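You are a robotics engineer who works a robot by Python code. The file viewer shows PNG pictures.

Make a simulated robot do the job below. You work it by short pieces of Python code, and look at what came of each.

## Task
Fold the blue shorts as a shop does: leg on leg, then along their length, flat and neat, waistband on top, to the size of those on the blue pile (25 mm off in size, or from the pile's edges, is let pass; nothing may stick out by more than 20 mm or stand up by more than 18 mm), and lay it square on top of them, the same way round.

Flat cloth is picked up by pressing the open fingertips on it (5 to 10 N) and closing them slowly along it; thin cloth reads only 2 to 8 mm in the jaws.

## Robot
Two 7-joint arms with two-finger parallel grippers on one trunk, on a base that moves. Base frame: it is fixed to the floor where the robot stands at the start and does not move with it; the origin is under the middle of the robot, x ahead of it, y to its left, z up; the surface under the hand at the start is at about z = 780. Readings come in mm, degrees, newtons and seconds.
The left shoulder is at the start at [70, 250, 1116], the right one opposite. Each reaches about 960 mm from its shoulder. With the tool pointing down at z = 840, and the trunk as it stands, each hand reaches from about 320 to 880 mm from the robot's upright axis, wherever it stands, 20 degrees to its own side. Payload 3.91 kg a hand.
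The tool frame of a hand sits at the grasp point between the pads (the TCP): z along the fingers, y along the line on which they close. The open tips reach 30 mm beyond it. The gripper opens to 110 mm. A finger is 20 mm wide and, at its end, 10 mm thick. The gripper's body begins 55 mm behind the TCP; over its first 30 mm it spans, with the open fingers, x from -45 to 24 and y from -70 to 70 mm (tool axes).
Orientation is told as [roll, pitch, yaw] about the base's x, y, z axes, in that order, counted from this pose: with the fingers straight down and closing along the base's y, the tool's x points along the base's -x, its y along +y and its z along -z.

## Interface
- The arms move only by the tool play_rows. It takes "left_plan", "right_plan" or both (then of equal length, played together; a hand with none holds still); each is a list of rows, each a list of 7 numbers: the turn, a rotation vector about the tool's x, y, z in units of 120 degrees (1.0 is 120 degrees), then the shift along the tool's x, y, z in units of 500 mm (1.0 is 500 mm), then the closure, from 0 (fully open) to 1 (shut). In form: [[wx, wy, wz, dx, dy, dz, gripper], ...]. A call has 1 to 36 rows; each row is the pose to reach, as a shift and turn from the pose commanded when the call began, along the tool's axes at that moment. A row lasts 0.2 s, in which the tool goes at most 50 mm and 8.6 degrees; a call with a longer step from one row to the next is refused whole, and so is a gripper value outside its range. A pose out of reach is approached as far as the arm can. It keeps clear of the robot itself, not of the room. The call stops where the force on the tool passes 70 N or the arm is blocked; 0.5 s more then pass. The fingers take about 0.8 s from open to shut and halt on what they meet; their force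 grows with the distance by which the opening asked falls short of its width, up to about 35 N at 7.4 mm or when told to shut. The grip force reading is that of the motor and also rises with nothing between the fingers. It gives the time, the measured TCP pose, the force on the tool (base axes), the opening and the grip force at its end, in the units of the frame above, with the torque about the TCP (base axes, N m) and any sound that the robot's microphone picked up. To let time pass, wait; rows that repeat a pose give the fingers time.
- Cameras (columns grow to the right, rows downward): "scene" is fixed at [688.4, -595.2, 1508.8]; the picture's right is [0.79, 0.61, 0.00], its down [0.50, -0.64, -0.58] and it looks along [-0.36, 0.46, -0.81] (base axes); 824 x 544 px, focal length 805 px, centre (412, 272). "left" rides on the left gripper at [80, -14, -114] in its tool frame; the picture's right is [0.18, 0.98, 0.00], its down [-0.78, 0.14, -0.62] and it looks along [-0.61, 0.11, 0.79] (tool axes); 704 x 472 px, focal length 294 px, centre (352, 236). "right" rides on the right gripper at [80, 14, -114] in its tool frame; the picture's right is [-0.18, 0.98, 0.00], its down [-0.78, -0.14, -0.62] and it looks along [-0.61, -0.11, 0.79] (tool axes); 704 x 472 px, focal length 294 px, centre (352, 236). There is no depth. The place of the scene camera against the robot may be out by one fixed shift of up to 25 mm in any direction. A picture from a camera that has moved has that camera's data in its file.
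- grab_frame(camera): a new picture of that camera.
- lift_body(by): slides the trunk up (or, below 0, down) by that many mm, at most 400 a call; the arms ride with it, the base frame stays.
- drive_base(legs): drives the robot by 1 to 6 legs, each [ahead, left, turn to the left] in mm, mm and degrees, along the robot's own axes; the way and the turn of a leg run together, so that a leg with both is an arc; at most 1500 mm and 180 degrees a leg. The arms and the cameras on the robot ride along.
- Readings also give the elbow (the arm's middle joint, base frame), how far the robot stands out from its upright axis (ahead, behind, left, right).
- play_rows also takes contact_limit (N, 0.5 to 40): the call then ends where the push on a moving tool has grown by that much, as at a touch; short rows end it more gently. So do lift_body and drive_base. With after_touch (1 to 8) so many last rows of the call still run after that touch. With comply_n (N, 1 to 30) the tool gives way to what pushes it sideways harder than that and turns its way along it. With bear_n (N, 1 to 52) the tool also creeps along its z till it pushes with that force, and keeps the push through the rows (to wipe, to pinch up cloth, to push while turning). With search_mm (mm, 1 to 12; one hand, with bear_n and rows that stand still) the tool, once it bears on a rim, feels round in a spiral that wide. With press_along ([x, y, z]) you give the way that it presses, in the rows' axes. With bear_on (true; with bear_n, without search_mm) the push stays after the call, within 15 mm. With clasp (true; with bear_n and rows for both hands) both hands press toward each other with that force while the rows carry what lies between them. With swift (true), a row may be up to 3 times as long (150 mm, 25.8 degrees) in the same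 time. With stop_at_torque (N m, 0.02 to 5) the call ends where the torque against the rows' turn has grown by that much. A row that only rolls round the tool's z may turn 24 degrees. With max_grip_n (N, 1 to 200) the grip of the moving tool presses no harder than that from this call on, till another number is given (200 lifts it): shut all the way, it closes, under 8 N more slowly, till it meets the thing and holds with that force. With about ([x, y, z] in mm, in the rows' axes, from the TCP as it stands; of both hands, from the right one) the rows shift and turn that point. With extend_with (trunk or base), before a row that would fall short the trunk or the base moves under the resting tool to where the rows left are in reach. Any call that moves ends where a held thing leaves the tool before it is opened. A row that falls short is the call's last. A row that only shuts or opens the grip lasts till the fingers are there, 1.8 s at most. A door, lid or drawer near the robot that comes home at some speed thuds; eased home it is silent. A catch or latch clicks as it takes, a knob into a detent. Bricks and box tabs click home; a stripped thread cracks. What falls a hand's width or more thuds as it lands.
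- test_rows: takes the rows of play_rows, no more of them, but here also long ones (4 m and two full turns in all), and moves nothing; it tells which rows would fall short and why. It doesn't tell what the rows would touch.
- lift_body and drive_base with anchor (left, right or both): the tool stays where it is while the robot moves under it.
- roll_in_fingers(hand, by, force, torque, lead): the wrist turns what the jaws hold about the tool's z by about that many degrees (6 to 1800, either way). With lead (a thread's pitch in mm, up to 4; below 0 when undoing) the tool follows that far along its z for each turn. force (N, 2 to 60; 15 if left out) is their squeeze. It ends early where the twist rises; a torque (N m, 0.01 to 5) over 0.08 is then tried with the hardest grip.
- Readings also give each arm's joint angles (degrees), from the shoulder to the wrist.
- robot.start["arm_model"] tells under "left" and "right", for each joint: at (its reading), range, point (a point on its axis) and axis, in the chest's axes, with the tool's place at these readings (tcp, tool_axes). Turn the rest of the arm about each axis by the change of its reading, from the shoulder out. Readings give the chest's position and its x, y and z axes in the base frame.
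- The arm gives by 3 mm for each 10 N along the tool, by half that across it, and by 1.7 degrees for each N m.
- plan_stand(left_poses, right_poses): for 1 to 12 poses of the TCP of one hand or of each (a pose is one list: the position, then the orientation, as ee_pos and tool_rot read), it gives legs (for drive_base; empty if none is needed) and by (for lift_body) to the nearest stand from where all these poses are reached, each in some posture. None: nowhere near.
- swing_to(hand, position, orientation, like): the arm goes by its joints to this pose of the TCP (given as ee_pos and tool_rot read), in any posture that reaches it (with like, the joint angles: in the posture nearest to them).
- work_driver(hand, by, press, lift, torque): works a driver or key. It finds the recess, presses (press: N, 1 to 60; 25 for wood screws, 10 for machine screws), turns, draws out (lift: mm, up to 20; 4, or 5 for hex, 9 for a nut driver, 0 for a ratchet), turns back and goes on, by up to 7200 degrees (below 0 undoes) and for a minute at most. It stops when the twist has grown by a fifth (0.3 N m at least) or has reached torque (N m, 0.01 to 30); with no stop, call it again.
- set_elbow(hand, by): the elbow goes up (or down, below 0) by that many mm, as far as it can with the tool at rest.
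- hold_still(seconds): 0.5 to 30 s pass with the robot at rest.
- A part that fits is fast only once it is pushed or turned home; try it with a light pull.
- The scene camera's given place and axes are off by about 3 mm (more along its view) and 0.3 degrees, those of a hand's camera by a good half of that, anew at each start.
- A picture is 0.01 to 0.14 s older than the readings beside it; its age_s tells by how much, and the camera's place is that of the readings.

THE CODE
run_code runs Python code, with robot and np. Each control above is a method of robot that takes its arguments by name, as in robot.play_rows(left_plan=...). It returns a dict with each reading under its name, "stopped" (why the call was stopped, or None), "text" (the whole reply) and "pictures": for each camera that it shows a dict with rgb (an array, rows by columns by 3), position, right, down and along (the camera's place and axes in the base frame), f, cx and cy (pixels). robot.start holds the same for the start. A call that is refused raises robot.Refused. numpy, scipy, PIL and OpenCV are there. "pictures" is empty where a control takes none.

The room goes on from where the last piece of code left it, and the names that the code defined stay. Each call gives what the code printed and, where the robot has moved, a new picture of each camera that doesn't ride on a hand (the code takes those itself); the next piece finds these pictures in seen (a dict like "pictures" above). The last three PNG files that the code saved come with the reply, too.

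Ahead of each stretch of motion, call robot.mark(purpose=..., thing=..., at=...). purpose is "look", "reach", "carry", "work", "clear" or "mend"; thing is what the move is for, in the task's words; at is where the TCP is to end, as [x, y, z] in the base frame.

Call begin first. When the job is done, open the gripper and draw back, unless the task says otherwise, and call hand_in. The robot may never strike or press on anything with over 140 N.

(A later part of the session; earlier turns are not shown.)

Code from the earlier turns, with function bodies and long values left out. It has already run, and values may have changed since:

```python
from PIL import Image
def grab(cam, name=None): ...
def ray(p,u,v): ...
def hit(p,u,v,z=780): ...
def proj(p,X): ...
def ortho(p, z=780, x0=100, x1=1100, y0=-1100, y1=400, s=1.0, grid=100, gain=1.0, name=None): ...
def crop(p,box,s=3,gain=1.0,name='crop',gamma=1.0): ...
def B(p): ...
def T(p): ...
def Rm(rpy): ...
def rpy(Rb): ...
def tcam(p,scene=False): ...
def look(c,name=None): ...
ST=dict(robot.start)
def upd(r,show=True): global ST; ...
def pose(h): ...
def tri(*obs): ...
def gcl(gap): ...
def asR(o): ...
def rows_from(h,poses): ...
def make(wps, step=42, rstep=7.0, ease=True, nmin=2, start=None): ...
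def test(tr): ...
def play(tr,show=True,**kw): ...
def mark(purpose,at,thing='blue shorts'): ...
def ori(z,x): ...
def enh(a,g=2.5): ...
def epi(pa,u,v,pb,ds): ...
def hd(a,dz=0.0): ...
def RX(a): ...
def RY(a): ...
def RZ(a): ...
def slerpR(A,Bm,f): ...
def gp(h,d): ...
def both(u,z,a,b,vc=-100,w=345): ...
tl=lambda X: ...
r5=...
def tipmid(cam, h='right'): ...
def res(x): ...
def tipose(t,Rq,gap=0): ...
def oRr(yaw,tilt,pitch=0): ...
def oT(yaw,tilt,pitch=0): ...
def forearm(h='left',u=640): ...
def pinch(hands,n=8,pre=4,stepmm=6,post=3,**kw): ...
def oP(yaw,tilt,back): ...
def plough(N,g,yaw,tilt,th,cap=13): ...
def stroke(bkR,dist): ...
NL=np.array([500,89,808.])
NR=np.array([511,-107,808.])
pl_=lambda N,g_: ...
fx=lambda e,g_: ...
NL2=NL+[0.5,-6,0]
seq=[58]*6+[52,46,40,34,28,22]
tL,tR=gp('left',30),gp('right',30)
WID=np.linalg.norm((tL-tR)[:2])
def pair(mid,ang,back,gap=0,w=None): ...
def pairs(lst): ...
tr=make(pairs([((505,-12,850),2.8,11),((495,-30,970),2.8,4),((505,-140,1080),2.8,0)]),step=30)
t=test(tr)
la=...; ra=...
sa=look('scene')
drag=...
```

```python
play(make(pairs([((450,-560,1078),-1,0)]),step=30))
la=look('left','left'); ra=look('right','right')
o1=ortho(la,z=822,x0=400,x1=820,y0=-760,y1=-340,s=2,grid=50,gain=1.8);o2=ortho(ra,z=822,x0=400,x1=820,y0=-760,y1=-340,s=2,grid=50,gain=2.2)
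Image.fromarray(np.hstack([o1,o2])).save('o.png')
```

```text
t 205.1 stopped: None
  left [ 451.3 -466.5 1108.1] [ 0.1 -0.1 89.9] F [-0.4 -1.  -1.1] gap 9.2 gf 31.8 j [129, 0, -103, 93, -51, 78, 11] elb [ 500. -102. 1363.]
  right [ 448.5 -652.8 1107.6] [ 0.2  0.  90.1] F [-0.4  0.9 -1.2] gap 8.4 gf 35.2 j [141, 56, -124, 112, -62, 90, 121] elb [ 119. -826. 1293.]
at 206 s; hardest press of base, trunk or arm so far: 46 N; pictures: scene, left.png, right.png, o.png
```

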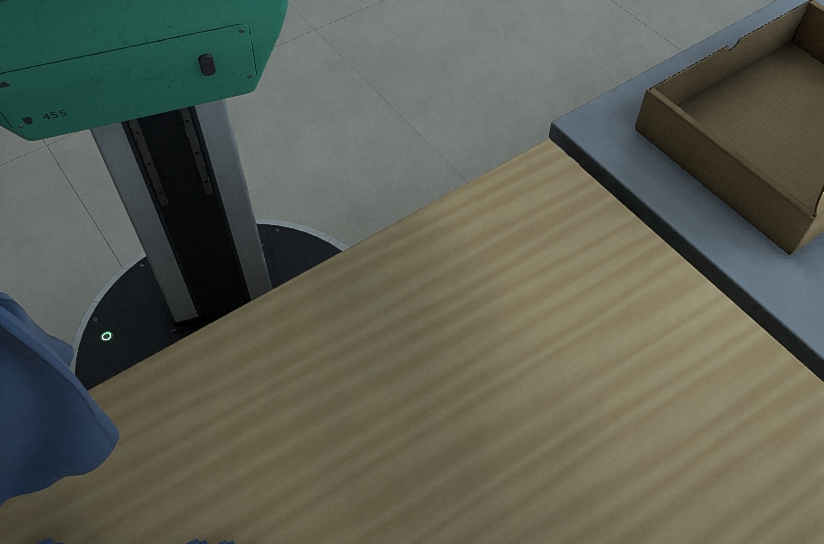

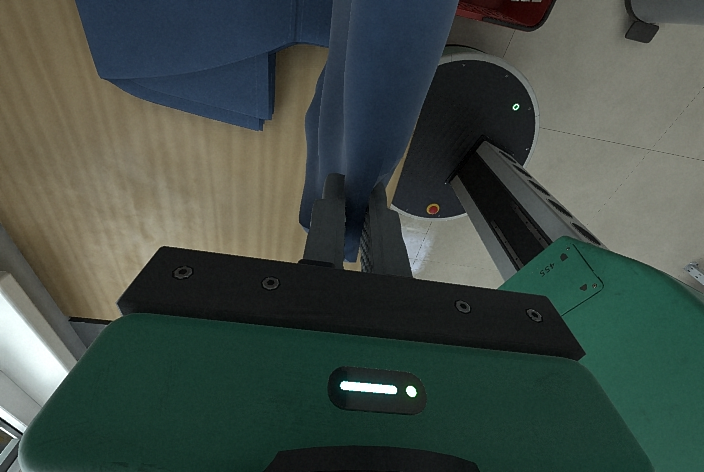

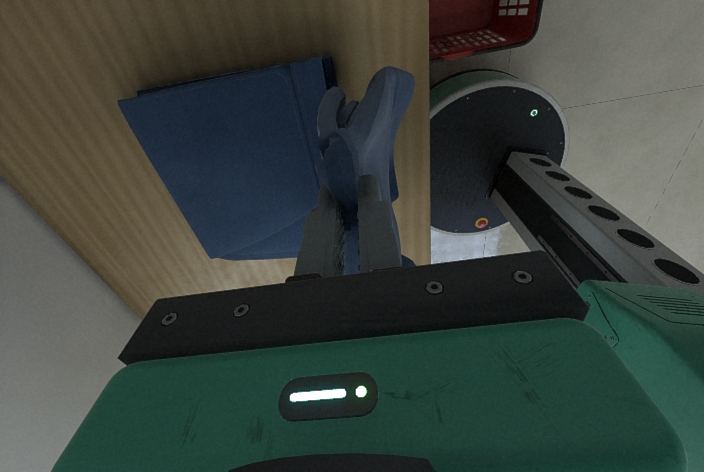

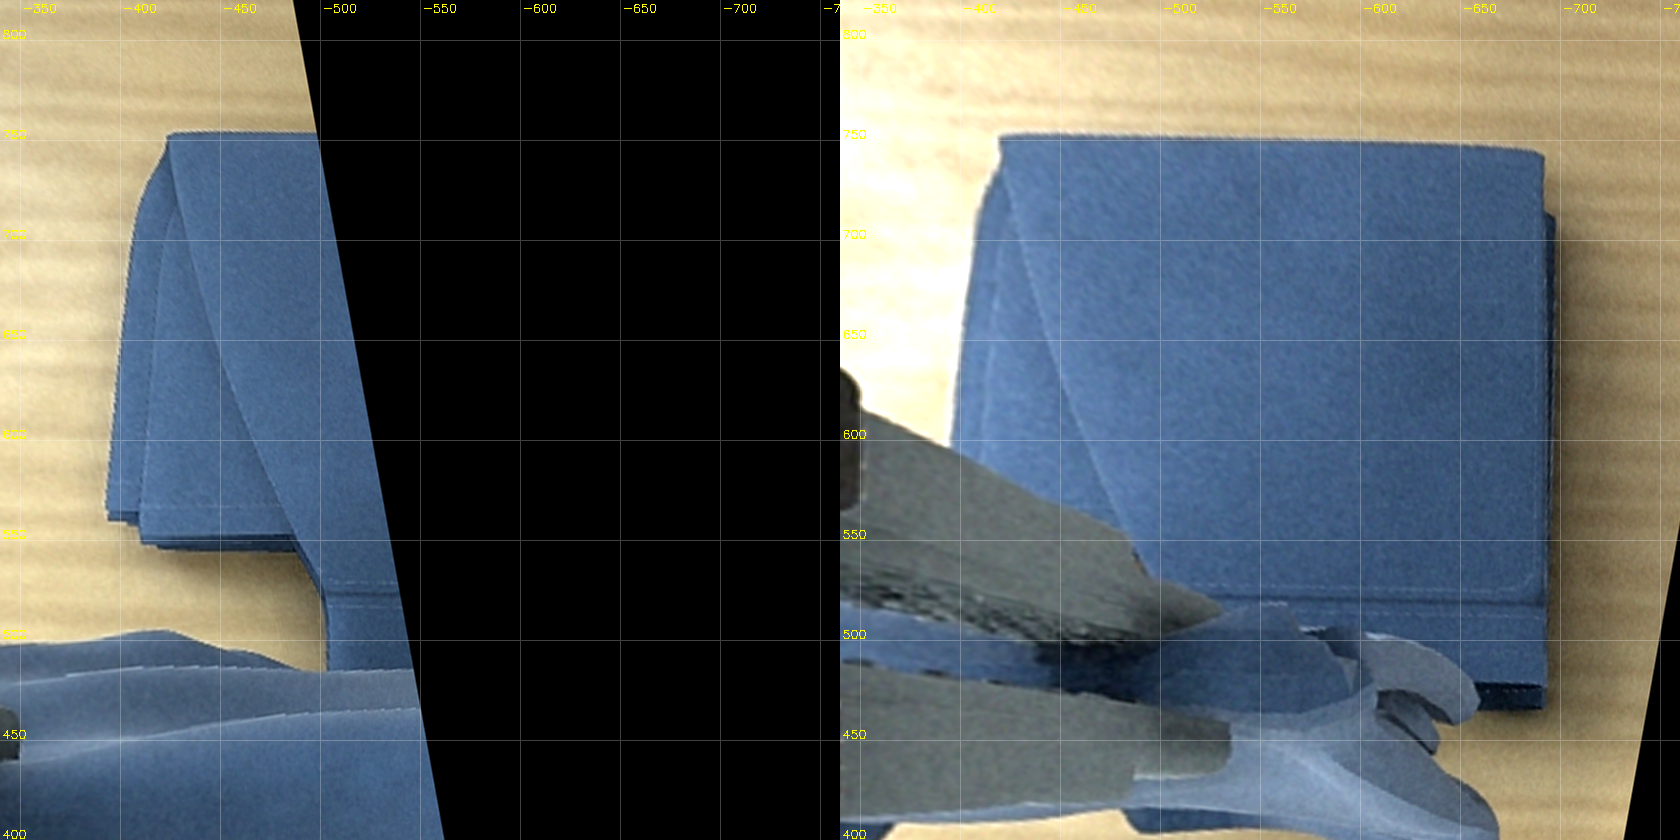

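```python
drag=[((437,-558,1040),-1,0),((448,-558,992),-1,0),((520,-558,950),-1,2),((610,-558,897),-1,7),((675,-558,860),-1,11),((704,-558,848),-1,14)]
tr=make(pairs(drag),step=22); t=test(tr)
if 'every row' in t['text']:
    mark('carry',tr['left'][-1][0]); play(tr)
    la=look('left','left'); ra=look('right','right')
    o1=ortho(la,z=835,x0=400,x1=820,y0=-760,y1=-340,s=2,grid=50,gain=1.8);o2=ortho(ra,z=835,x0=400,x1=820,y0=-760,y1=-340,s=2,grid=50,gain=2.2)
    Image.fromarray(np.hstack([o1,o2])).save('o.png')
```

```text
20 rows: every row is in reach
t 210.3 stopped: None
  left [ 713.1 -464.   879.3] [13.9  0.1 90. ] F [-2.2 -0.   2.3] gap 9.7 gf 32.6 j [96, -3, -115, 47, -56, 83, -29] elb [ 574. -148. 1148.]
  right [ 710.2 -651.6  878.9] [13.3 -0.1 90. ] F [-1.3 -0.1  0. ] gap 8.4 gf 34.9 j [99, 18, -122, 51, -62, 87, 99] elb [ 393. -690. 1162.]
at 210 s; hardest press of base, trunk or arm so far: 46 N; pictures: scene, left.png, right.png, o.png
```

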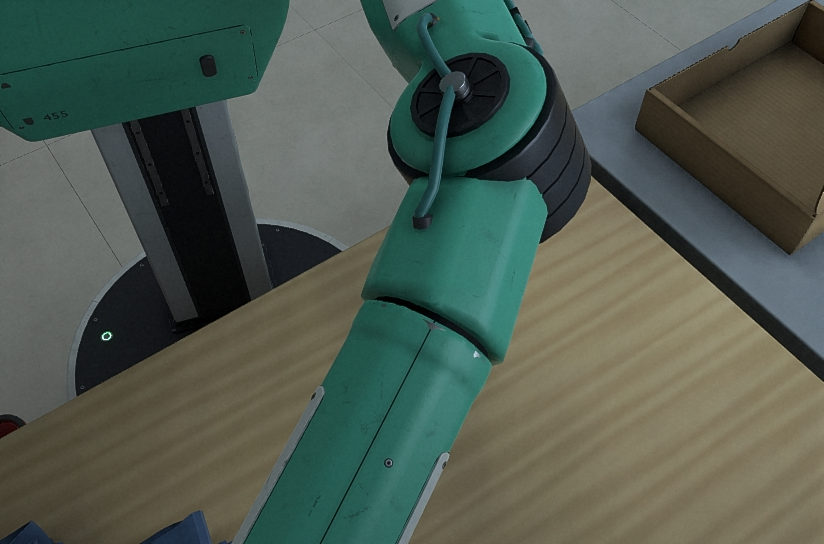

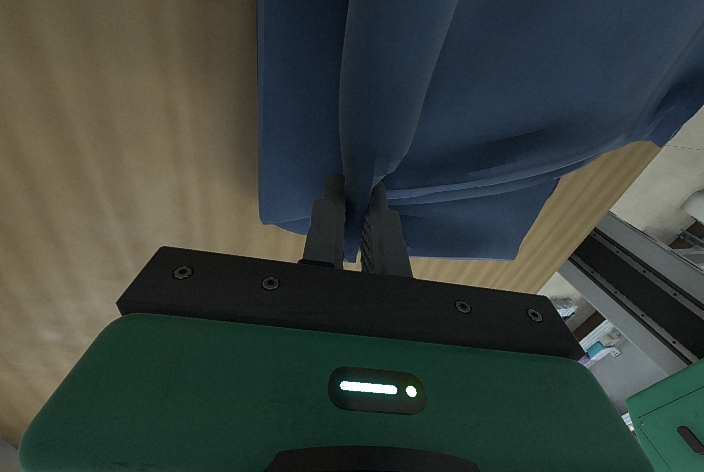

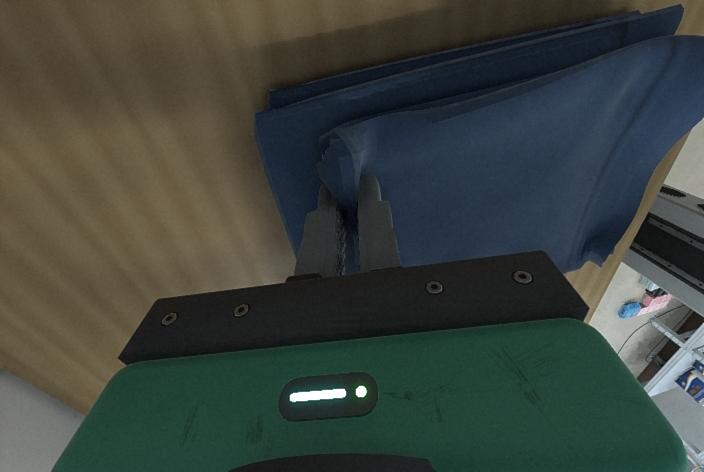

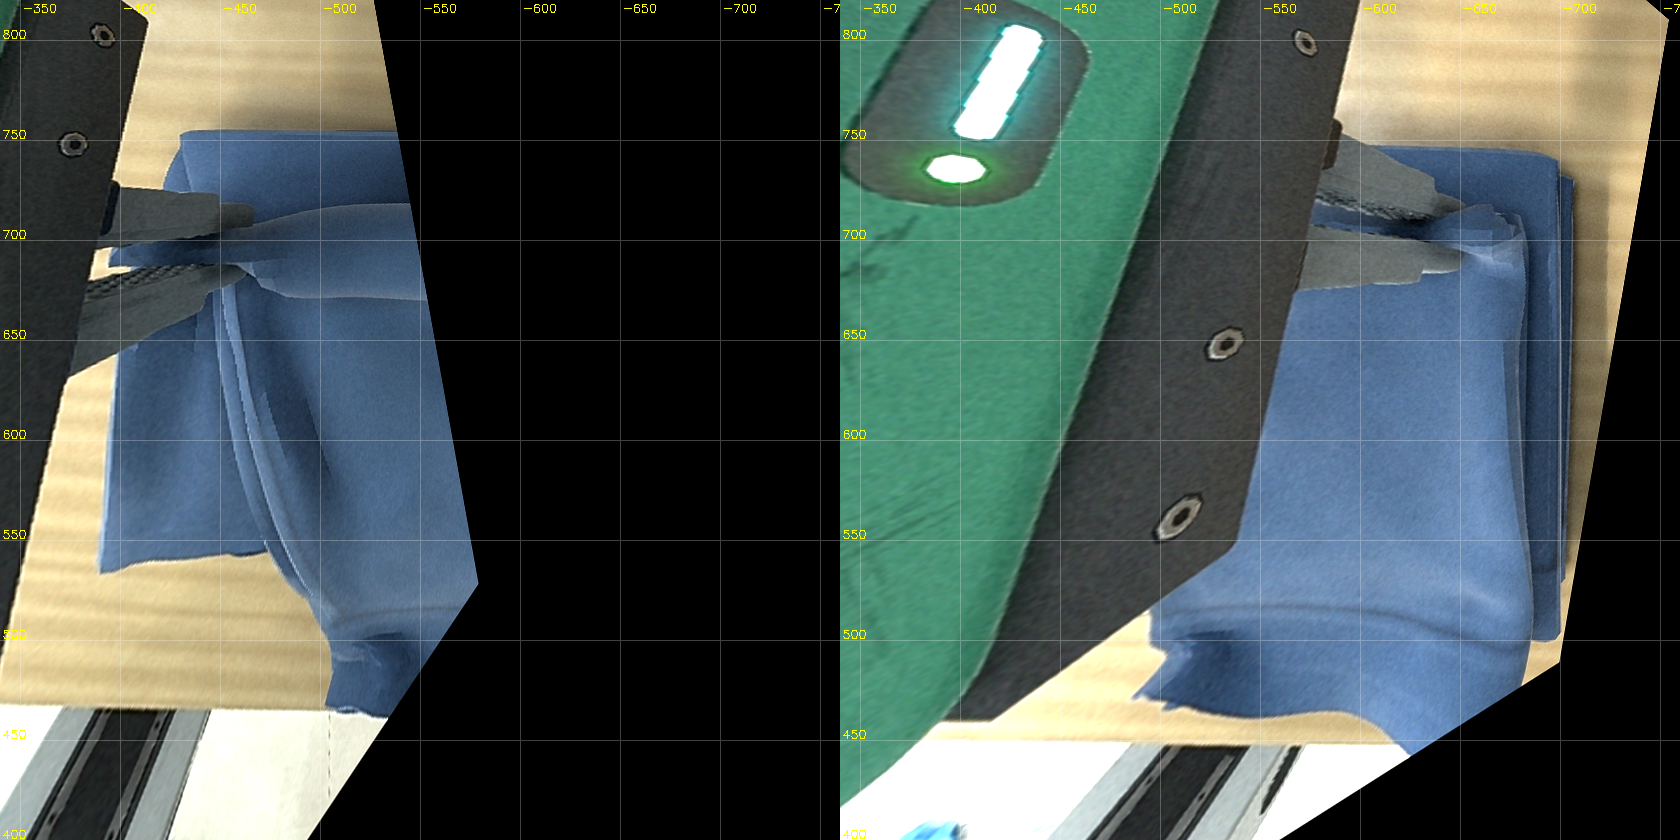

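```python
sa=look('scene')
crop(ra,(480,0,704,300),4,2.6,'c1'); crop(la,(380,40,704,290),4,2.2,'c2'); crop(sa,(0,480,260,544),5,2.4,'c3')
print('waist L',tri((ra,602,266),(la,661,148)),tri((ra,602,266),(la,661,148),(sa,32,521)))
print('hem L',tri((la,515,259),(sa,202,511)))
```

```text
waist L (array([ 489.2, -505.1,  847. ]), [[0.3, 0.1], [-0.3, -0.1]]) (array([ 480.7, -503.5,  845. ]), [[5.9, -2.7], [2.8, 1.9], [6.6, 4.0]])
hem L (array([ 542.3, -394.2,  839.8]), [[-3.2, 0.9], [-3.2, -0.8]])
at 210 s; hardest press of base, trunk or arm so far: 46 N; pictures: c1.png, c2.png, c3.png
```

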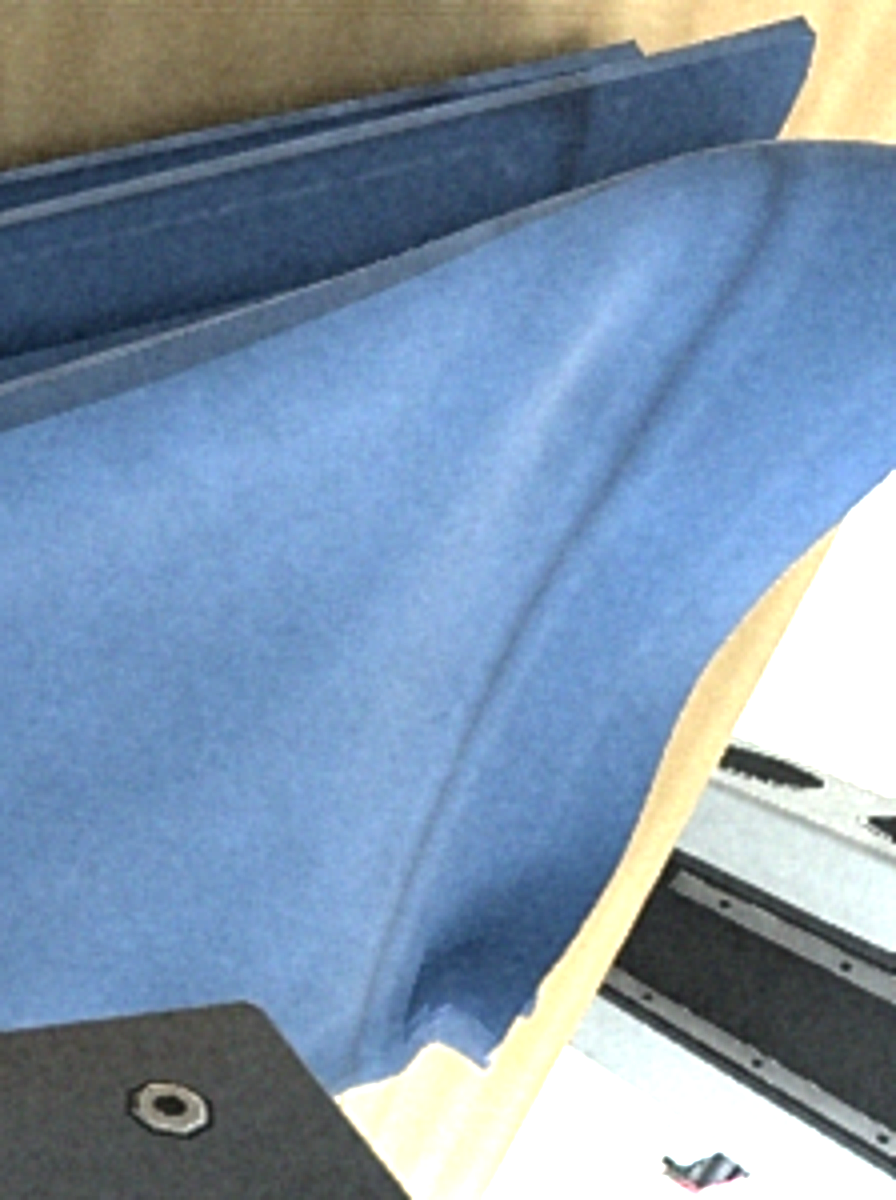

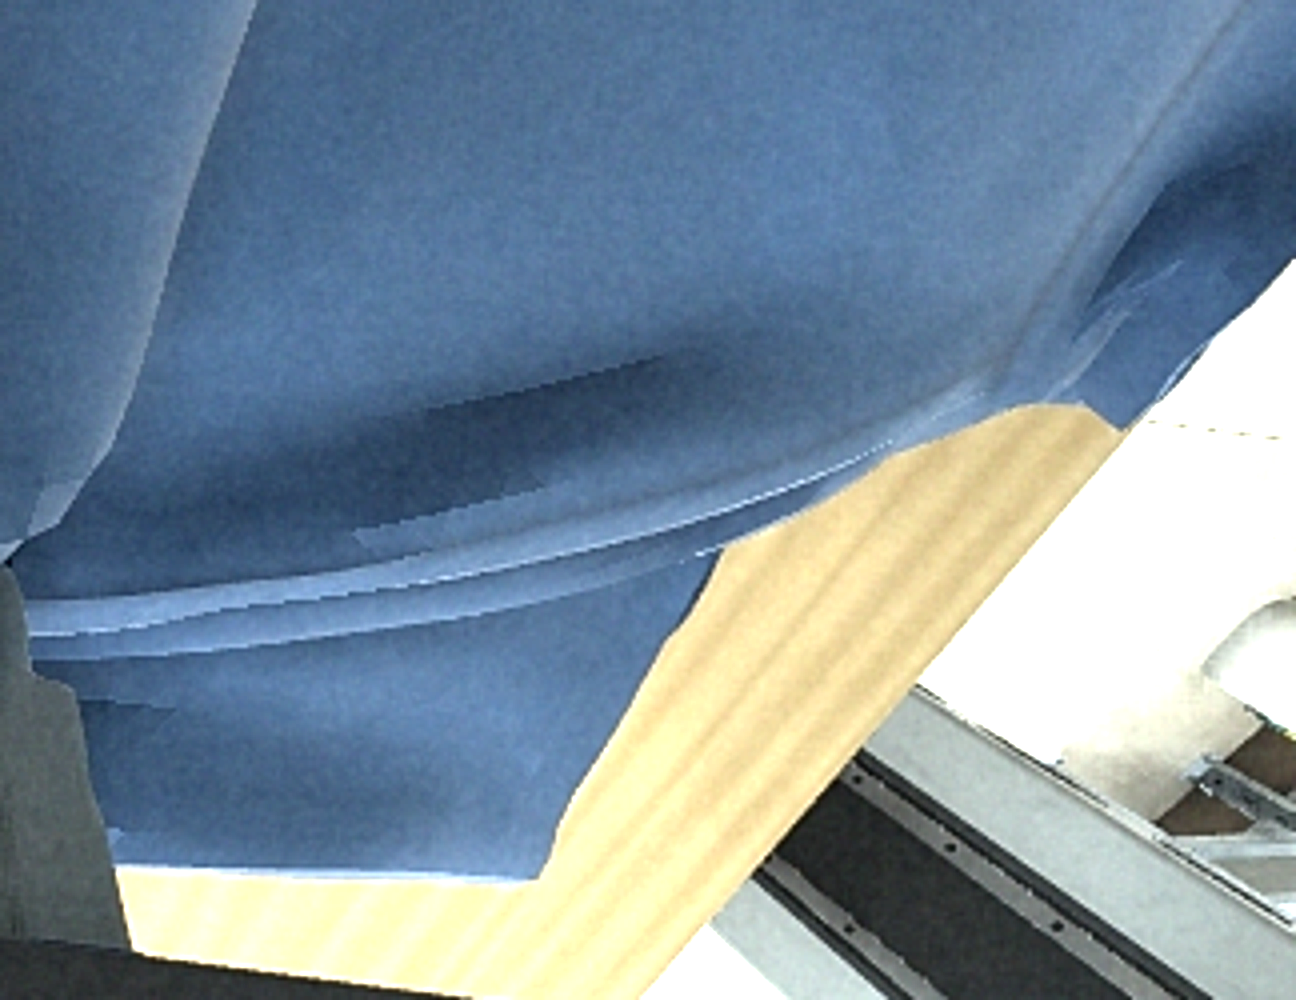

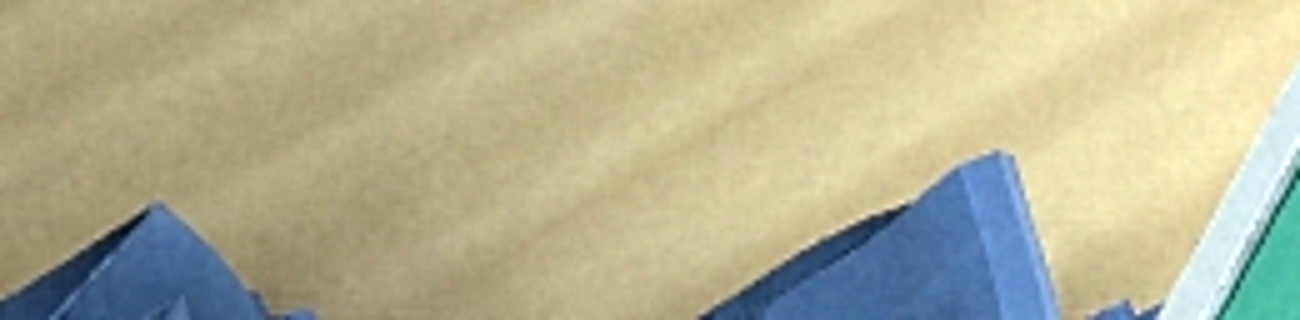

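```python
seq=[((708,-559,843),13,0),((709,-559,841),11,0),((711,-559,841),6,32),((722,-559,842),4,34),((735,-559,842),3,34),((747,-559,842),2,34),((755,-559,845),2,34),((756,-559,866),2,34)]
tr={'left':[],'right':[]}
for m,b,g_ in seq:
    a,c_=pair(m,-1,b,g_); tr['left'].append((a[0]+[0,0,2],a[1],gcl(g_))); tr['right'].append((c_[0]+[0,0,-1],c_[1],gcl(g_)))
nxt=make({'left':[([680,-450,990],[0,0,55],60),([490,-440,1000],[0,0,0],80)],'right':[([720,-665,990],[0,0,90],60),([620,-680,1040],[0,0,90],80)]},start={h:tr[h][-1] for h in tr},step=36)
for h in tr: tr[h]+=nxt[h]
t=test(tr)
if 'every row' in t['text']:
    mark('clear',tr['left'][-1][0]); play(tr)
    la=look('left','left'); ra=look('right','right'); sa=look('scene')
    o1=ortho(la,z=845,x0=400,x1=820,y0=-760,y1=-340,s=2,grid=50,gain=1.8);o2=ortho(ra,z=845,x0=400,x1=820,y0=-760,y1=-340,s=2,grid=50,gain=2.2)
    Image.fromarray(np.hstack([o1,o2])).save('o.png')
```

```text
23 rows: every row is in reach
t 215.6 stopped: None
  left [ 490.2 -440.1  998.5] [ 0.1 -0.3  0.1] F [-0.   0.1  0.1] gap 80.7 gf 0.0 j [114, 5, -104, 99, -68, 76, -74] elb [ 562.  -85. 1273.]
  right [ 622.3 -679.5 1039.8] [ 0.5 -0.2 90.1] F [-0.1 -0.2  0.2] gap 79.9 gf 0.1 j [120, 38, -121, 82, -65, 84, 109] elb [ 265. -780. 1268.]
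at 216 s; hardest press of base, trunk or arm so far: 46 N; pictures: scene, left.png, right.png, o.png
```

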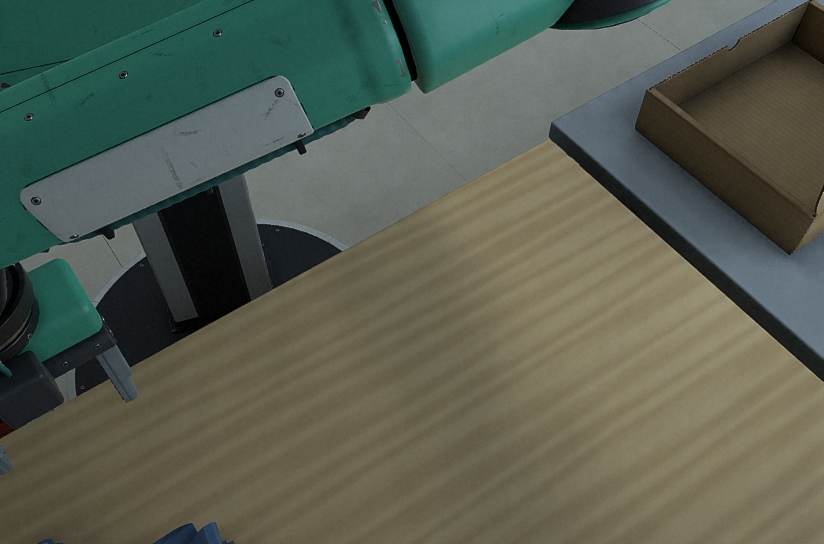

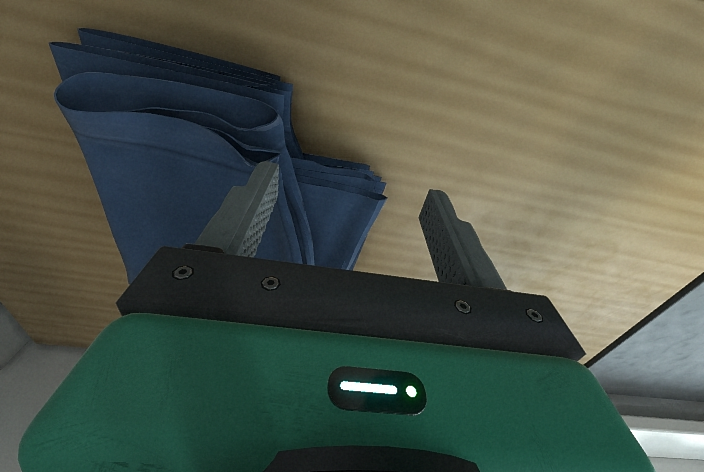

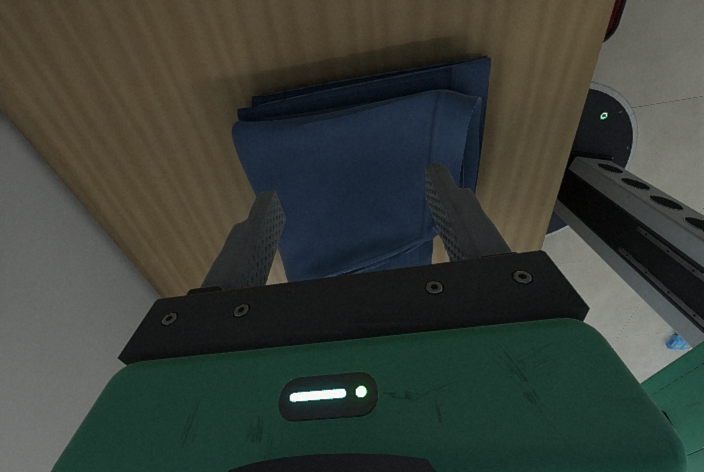

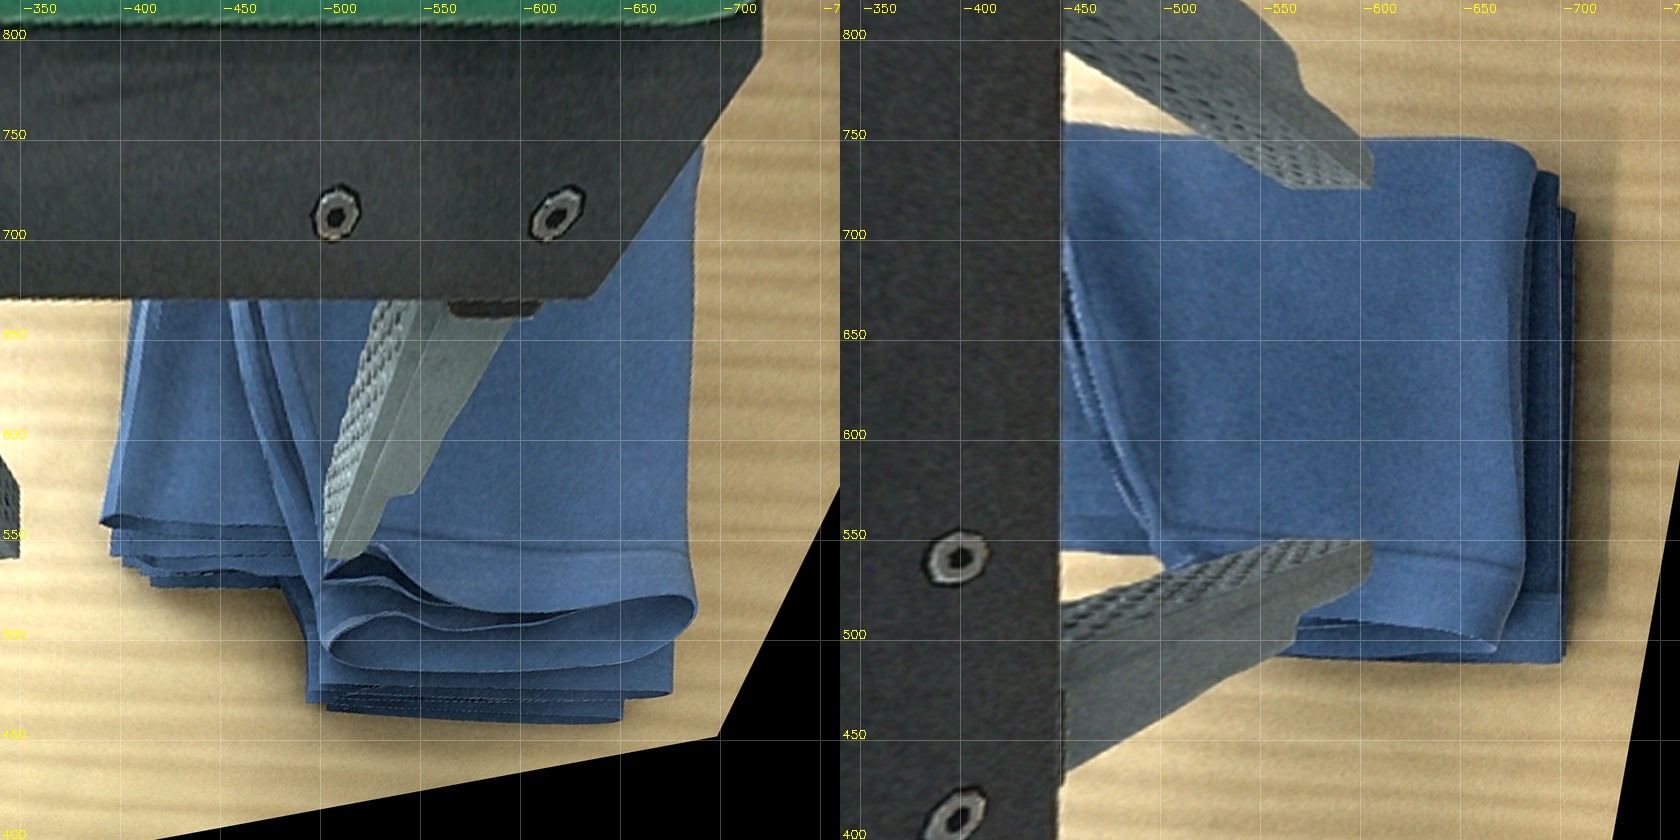

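```python
crop(la,(30,10,410,290),3.8,2.2,'c1'); crop(ra,(210,40,510,295),4.2,2.8,'c2'); crop(sa,(0,480,260,544),5,2.4,'c3')
print(la['position'],ra['position'])
```

```text
[ 409.30118691 -454.36296988 1110.7       ] [ 608.68668494 -759.18717032 1153.4       ]
at 216 s; hardest press of base, trunk or arm so far: 46 N; pictures: c1.png, c2.png, c3.png
```

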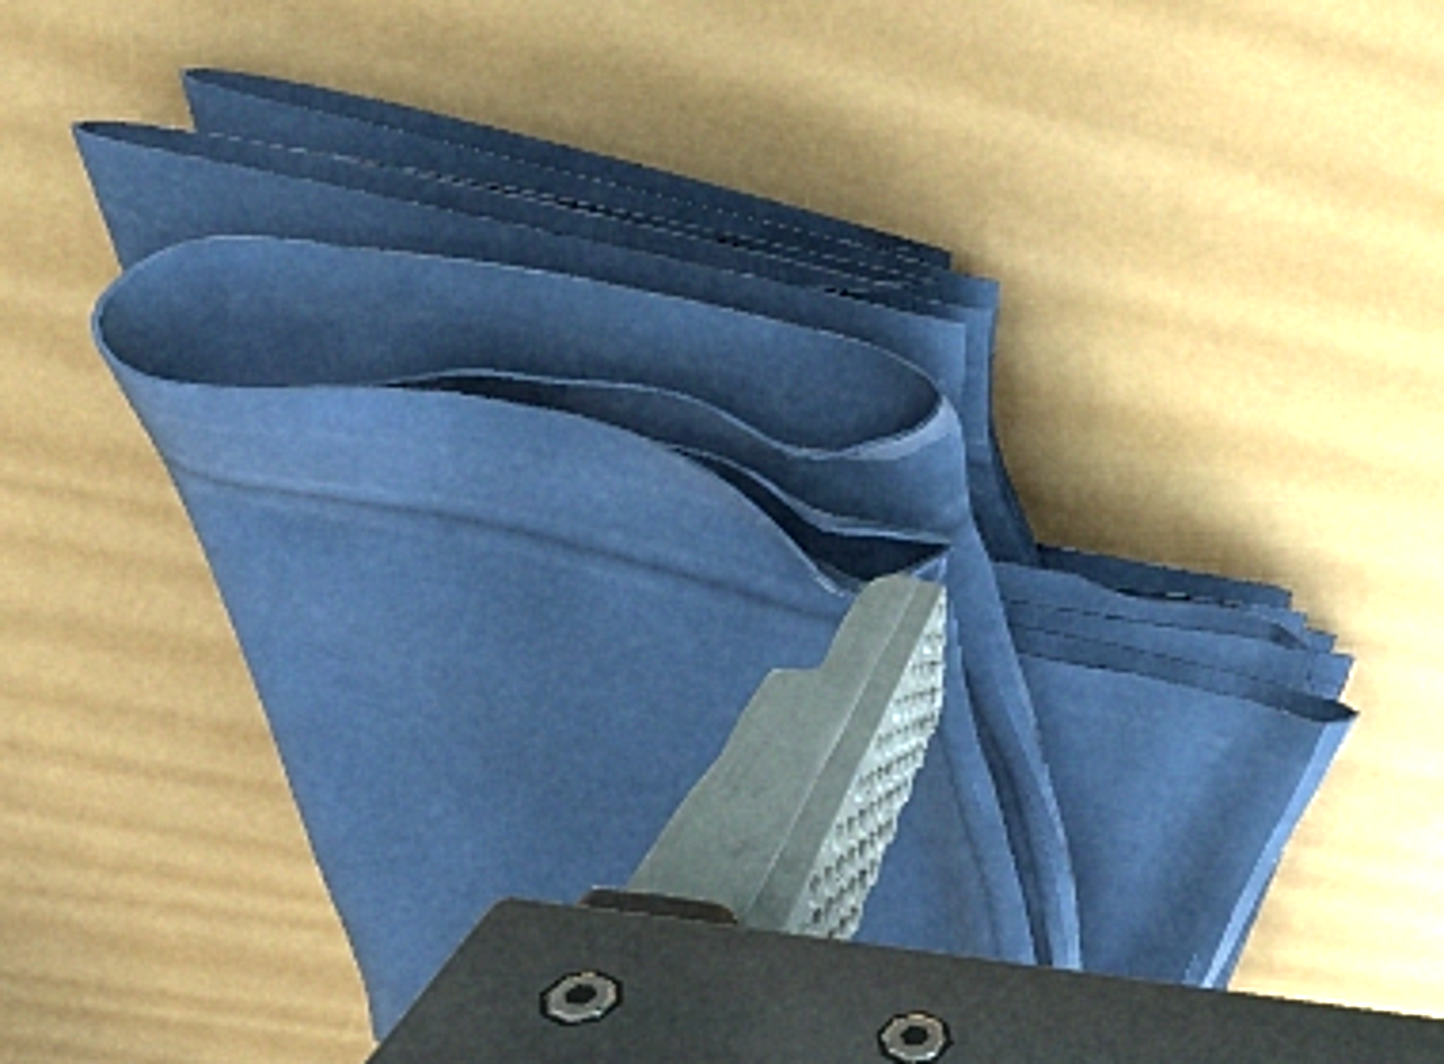

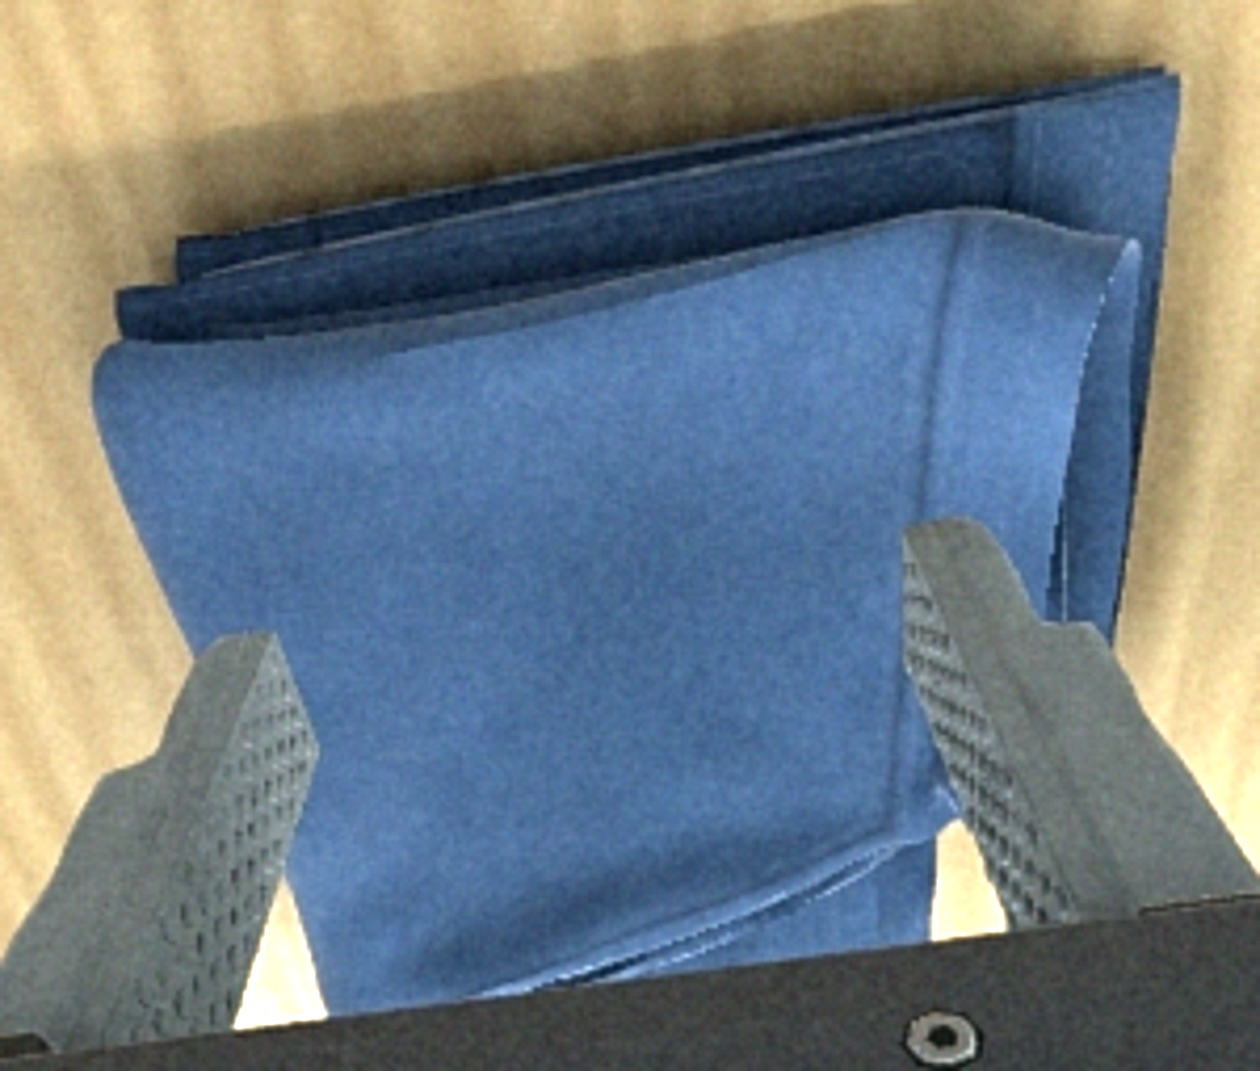

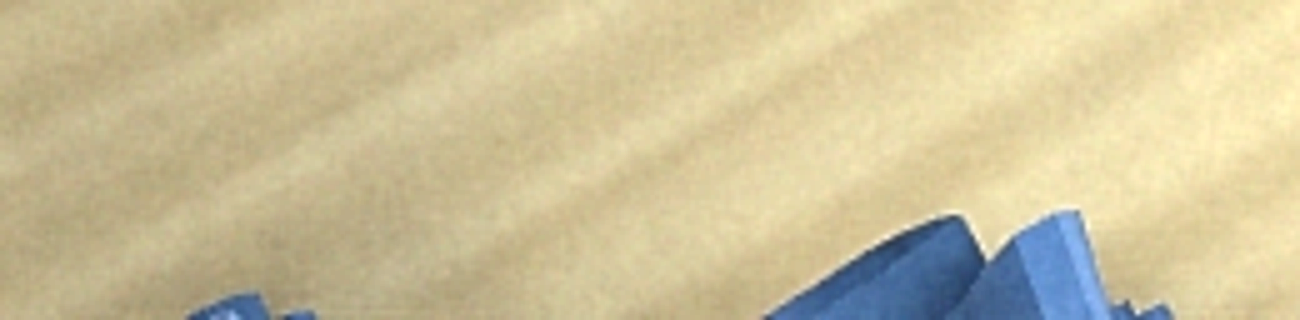

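```python
def curve3(pa,ca,pb,cb,zr=(800,900)):
    cb=np.array(cb,float); t=np.linspace(0,len(cb)-1,400); cbd=np.stack([np.interp(t,np.arange(len(cb)),cb[:,i]) for i in range(2)],1)
    out=[]
    for q in ca:
        zs=np.arange(zr[0],zr[1],0.5); X=np.array([hit(pa,*q,z) for z in zs]); uv=proj(pb,X)[0]
        D=np.linalg.norm(uv[:,None]-cbd[None],axis=2).min(1); i=D.argmin(); out.append((X[i].round().tolist(),round(D[i],1)))
    return out
Lc=lambda pts:[(30+a/3.8,10+b/3.8) for a,b in pts]; Rc=lambda pts:[(210+a/4.2,40+b/4.2) for a,b in pts]
print('waist edge top');[print('  ',x) for x in curve3(la,Lc([(95,320),(110,350),(140,372),(200,385),(280,386),(360,385),(450,393)]),ra,Rc([(1135,238),(1122,250),(1108,278),(1085,340),(1067,430),(1055,520),(1048,620)]))]
print('waist edge bottom');[print('  ',x) for x in curve3(la,Lc([(130,272),(200,240),(300,242),(400,252)]),ra,Rc([(1139,250),(1135,330),(1130,450),(1122,560),(1113,640)]))]
print('band line');[print('  ',x) for x in curve3(la,Lc([(180,470),(250,485),(350,500),(450,513),(550,537),(650,565),(750,597),(820,618)]),ra,Rc([(965,222),(950,270),(935,400),(920,520),(905,680),(895,800),(893,835)]))]
print('pile waist R',tri((la,*Lc([(74,124)])[0]),(ra,*Rc([(1180,74)])[0])), 'lower',tri((la,*Lc([(182,72)])[0]),(ra,*Rc([(1164,66)])[0])))
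print('hem top corner',tri((la,*Lc([(1357,713)])[0]),(sa,215.5,522.3)))
print('right edge by left silhouette');[print('  ',x) for x in curve3(la,Lc([(165,460),(230,620),(300,810),(350,940),(372,1020)]),ra,Rc([(965,222),(800,265),(600,325),(400,360),(200,370),(110,370)]))]
```

```text
waist edge top
   ([505.0, -670.0, 864.0], np.float64(0.2))
   ([509.0, -666.0, 868.0], np.float64(0.1))
   ([512.0, -660.0, 870.0], np.float64(0.1))
   ([513.0, -651.0, 868.0], np.float64(0.1))
   ([513.0, -638.0, 862.0], np.float64(0.1))
   ([512.0, -626.0, 856.0], np.float64(0.2))
   ([512.0, -609.0, 852.0], np.float64(0.2))
waist edge bottom
   ([497.0, -667.0, 854.0], np.float64(0.1))
   ([492.0, -661.0, 842.0], np.float64(0.0))
   ([490.0, -643.0, 838.0], np.float64(0.1))
   ([489.0, -623.0, 836.0], np.float64(0.1))
band line
   ([539.0, -672.0, 856.0], np.float64(0.1))
   ([541.0, -659.0, 854.0], np.float64(0.1))
   ([542.0, -640.0, 850.0], np.float64(0.1))
   ([544.0, -620.0, 846.0], np.float64(0.2))
   ([546.0, -598.0, 846.0], np.float64(0.3))
   ([549.0, -574.0, 846.0], np.float64(0.3))
   ([552.0, -549.0, 848.0], np.float64(0.2))
   ([554.0, -532.0, 850.0], np.float64(0.2))
pile waist R (array([ 479.2, -695.2,  821. ]), [[-0.3, -0.4], [-0.3, 0.2]]) lower (array([ 471.1, -691.7,  789.5]), [[-0.2, -0.2], [-0.1, 0.1]])
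hem top corner (array([ 560.4, -388.2,  842.6]), [[0.4, -0.1], [-0.4, 0.4]])
right edge by left silhouette
   ([540.0, -679.0, 850.0], np.float64(0.1))
   ([580.0, -677.0, 852.0], np.float64(0.3))
   ([636.0, -674.0, 858.0], np.float64(0.3))
   ([688.0, -677.0, 856.0], np.float64(0.3))
   ([727.0, -682.0, 854.0], np.float64(0.2))
at 216 s; hardest press of base, trunk or arm so far: 46 N; pictures: none, as the robot has not moved
```

```python
print('lower-left corner',tri((la,*Lc([(945,405)])[0]),(sa,50,538.8)))
for q in [(947,545),(835,592),(760,520),(820,458),(850,528)]:
    print(q,[(hit(la,*Lc([q])[0],z).round().tolist(),((proj(ra,hit(la,*Lc([q])[0],z))[0]-[210,40])*4.2).round().tolist()) for z in [850,865,880]])
print('side edge');[print('  ',x) for x in curve3(la,Lc([(962,700),(1000,830),(1030,950)]),ra,Rc([(890,838),(800,875),(700,915),(600,955),(480,995)]))]
crop(ra,(395,195,465,275),12,2.8,'c2')
```

```text
lower-left corner (array([ 496.7, -501.4,  845.5]), [[1.6, 0.2], [-1.7, 0.9]])
(947, 545) [([528.0, -501.0, 850.0], [983.0, 828.0]), ([522.0, -498.0, 865.0], [1018.0, 862.0]), ([515.0, -495.0, 880.0], [1056.0, 898.0])]
(835, 592) [([546.0, -528.0, 850.0], [926.0, 767.0]), ([538.0, -523.0, 865.0], [964.0, 804.0]), ([530.0, -519.0, 880.0], [1005.0, 843.0])]
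(760, 520) [([530.0, -545.0, 850.0], [979.0, 712.0]), ([523.0, -540.0, 865.0], [1017.0, 752.0]), ([516.0, -534.0, 880.0], [1057.0, 794.0])]
(820, 458) [([512.0, -530.0, 850.0], [1039.0, 744.0]), ([507.0, -526.0, 865.0], [1074.0, 782.0]), ([501.0, -521.0, 880.0], [1112.0, 822.0])]
(850, 528) [([528.0, -524.0, 850.0], [985.0, 769.0]), ([521.0, -520.0, 865.0], [1021.0, 806.0]), ([515.0, -516.0, 880.0], [1060.0, 845.0])]
side edge
   ([572.0, -495.0, 849.0], np.float64(0.1))
   ([613.0, -483.0, 850.0], np.float64(0.1))
   ([657.0, -470.0, 852.0], np.float64(0.1))
at 216 s; hardest press of base, trunk or arm so far: 46 N; pictures: c2.png
```

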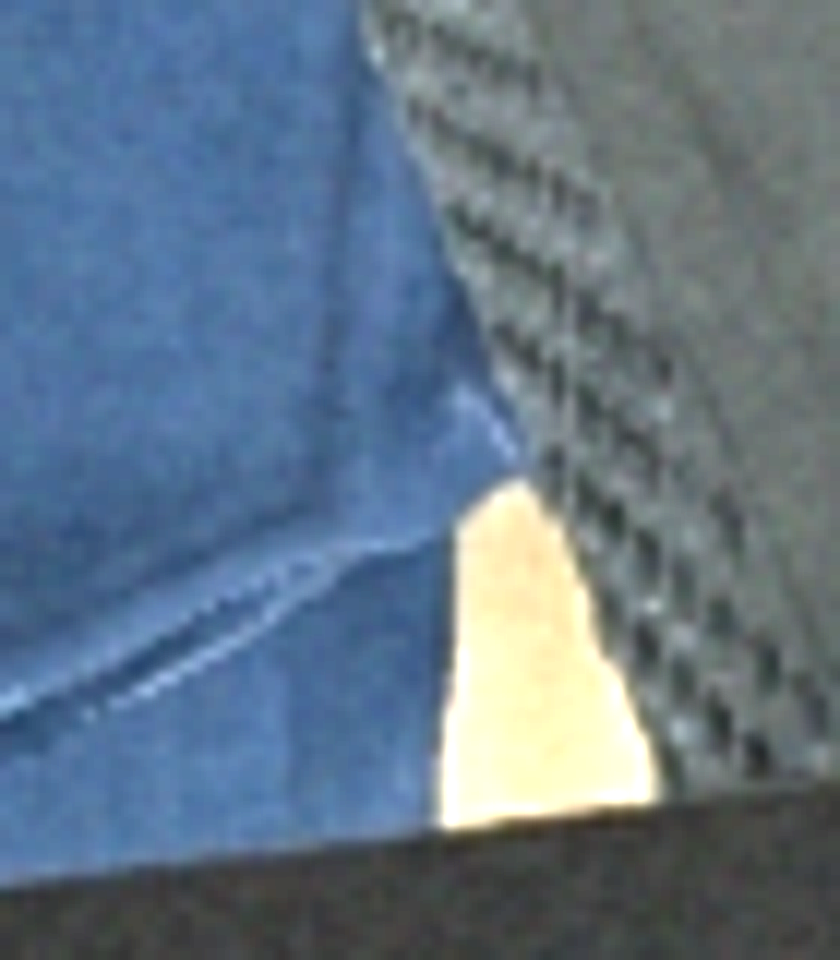

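```python
aL=oT(90,8); aR=oT(90,-5)
tr=make({'left':[tipose([565,-490,930],oT(60,6),30),tipose([595,-522,872],aL,14),tipose([588,-524,845],aL,14)],
         'right':[tipose([610,-672,930],oT(90,-3),30),tipose([595,-662,872],aR,14),tipose([588,-661,842],aR,14)]},step=30)
tr2=make({'left':[tipose([545,-523,843],aL,14),tipose([508,-521,838],aL,14)],'right':[tipose([545,-662,839],aR,14),tipose([508,-663,834],aR,14)]},step=14,start={h:tr[h][-1] for h in tr})
for h in tr: tr[h]+=tr2[h]
t=test(tr)
if 'every row' in t['text']:
    mark('work',tr['right'][-1][0]); r=play(tr)
    la=look('left','left'); ra=look('right','right')
```

```text
24 rows: every row is in reach
t 220.8 stopped: None
  left [ 507.7 -517.2  867.6] [ 0.1  8.  90. ] F [ 1.2 -0.6  1.2] gap 13.5 gf 0.0 j [110, -7, -121, 88, -68, 51, 12] elb [ 545. -167. 1240.]
  right [ 507.8 -666.5  864.2] [ 0.1 -4.8 89.6] F [0.6 0.6 0.7] gap 13.8 gf 0.0 j [110, 54, -125, 106, -80, 66, 120] elb [ 198. -841. 1188.]
at 221 s; hardest press of base, trunk or arm so far: 46 N; pictures: scene, left.png, right.png
```

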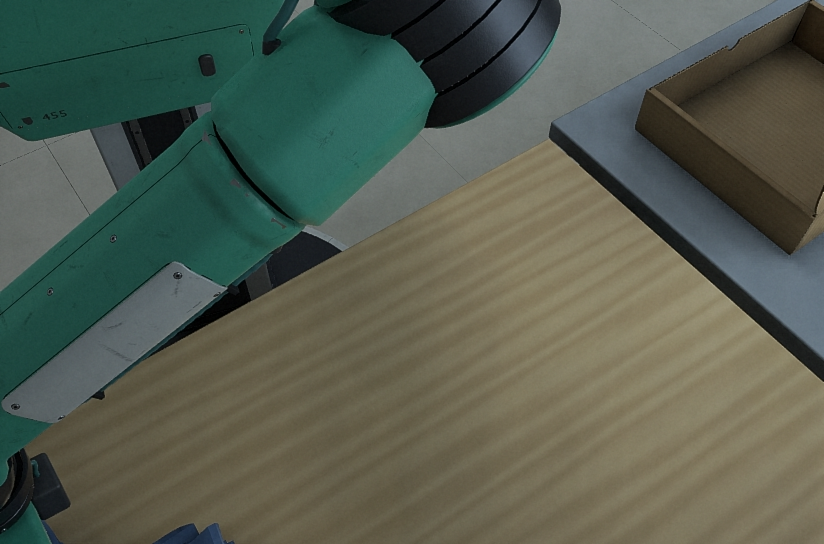

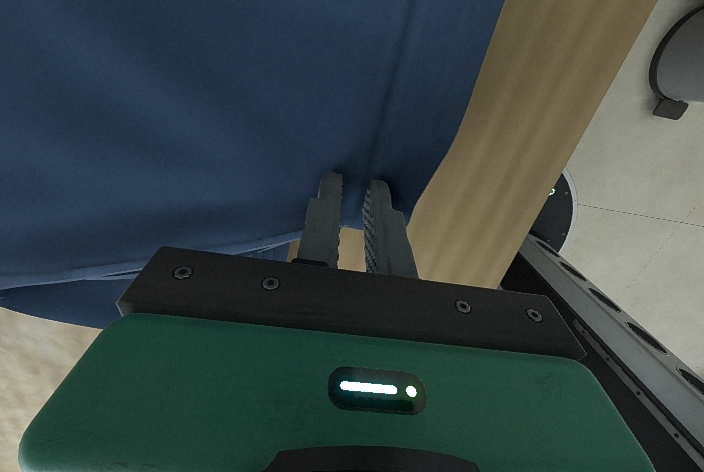

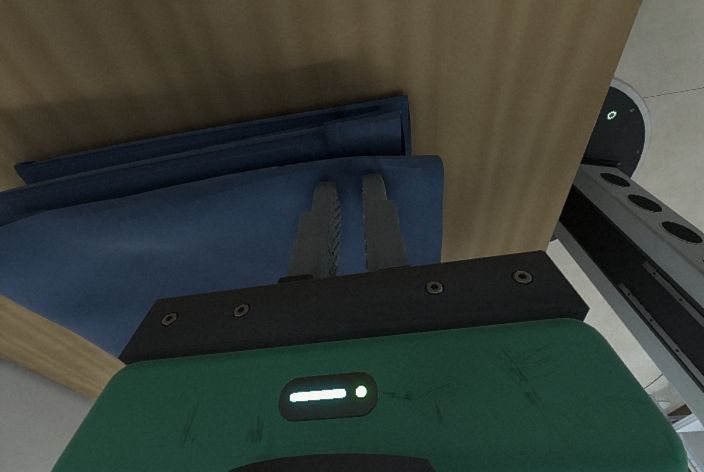

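```python
sc=look('scene'); la=look('left','la.png'); ra=look('right','ra.png')
print(pose('left'),pose('right'))
print(proj(sc,[600,-560,840]))
```

```text
(array([ 507.70105003, -517.20369662,  867.6       ]), array([[-8.06742675e-17, -9.99998477e-01, -1.74532837e-03],
       [-9.90268069e-01,  2.42902761e-04, -1.39172889e-01],
       [ 1.39173101e-01,  1.72834295e-03, -9.90266560e-01]])) (array([ 507.8139726 , -666.52053174,  864.2       ]), array([[-0.00695678, -0.99997513, -0.00116111],
       [-0.99646858,  0.00683521,  0.08368786],
       [-0.08367784,  0.00173921, -0.99649134]]))
(array([ 25.56950135, 709.49195241]), np.float64(571.5744757003733))
at 221 s; hardest press of base, trunk or arm so far: 46 N; pictures: la.png.png, ra.png.png
```

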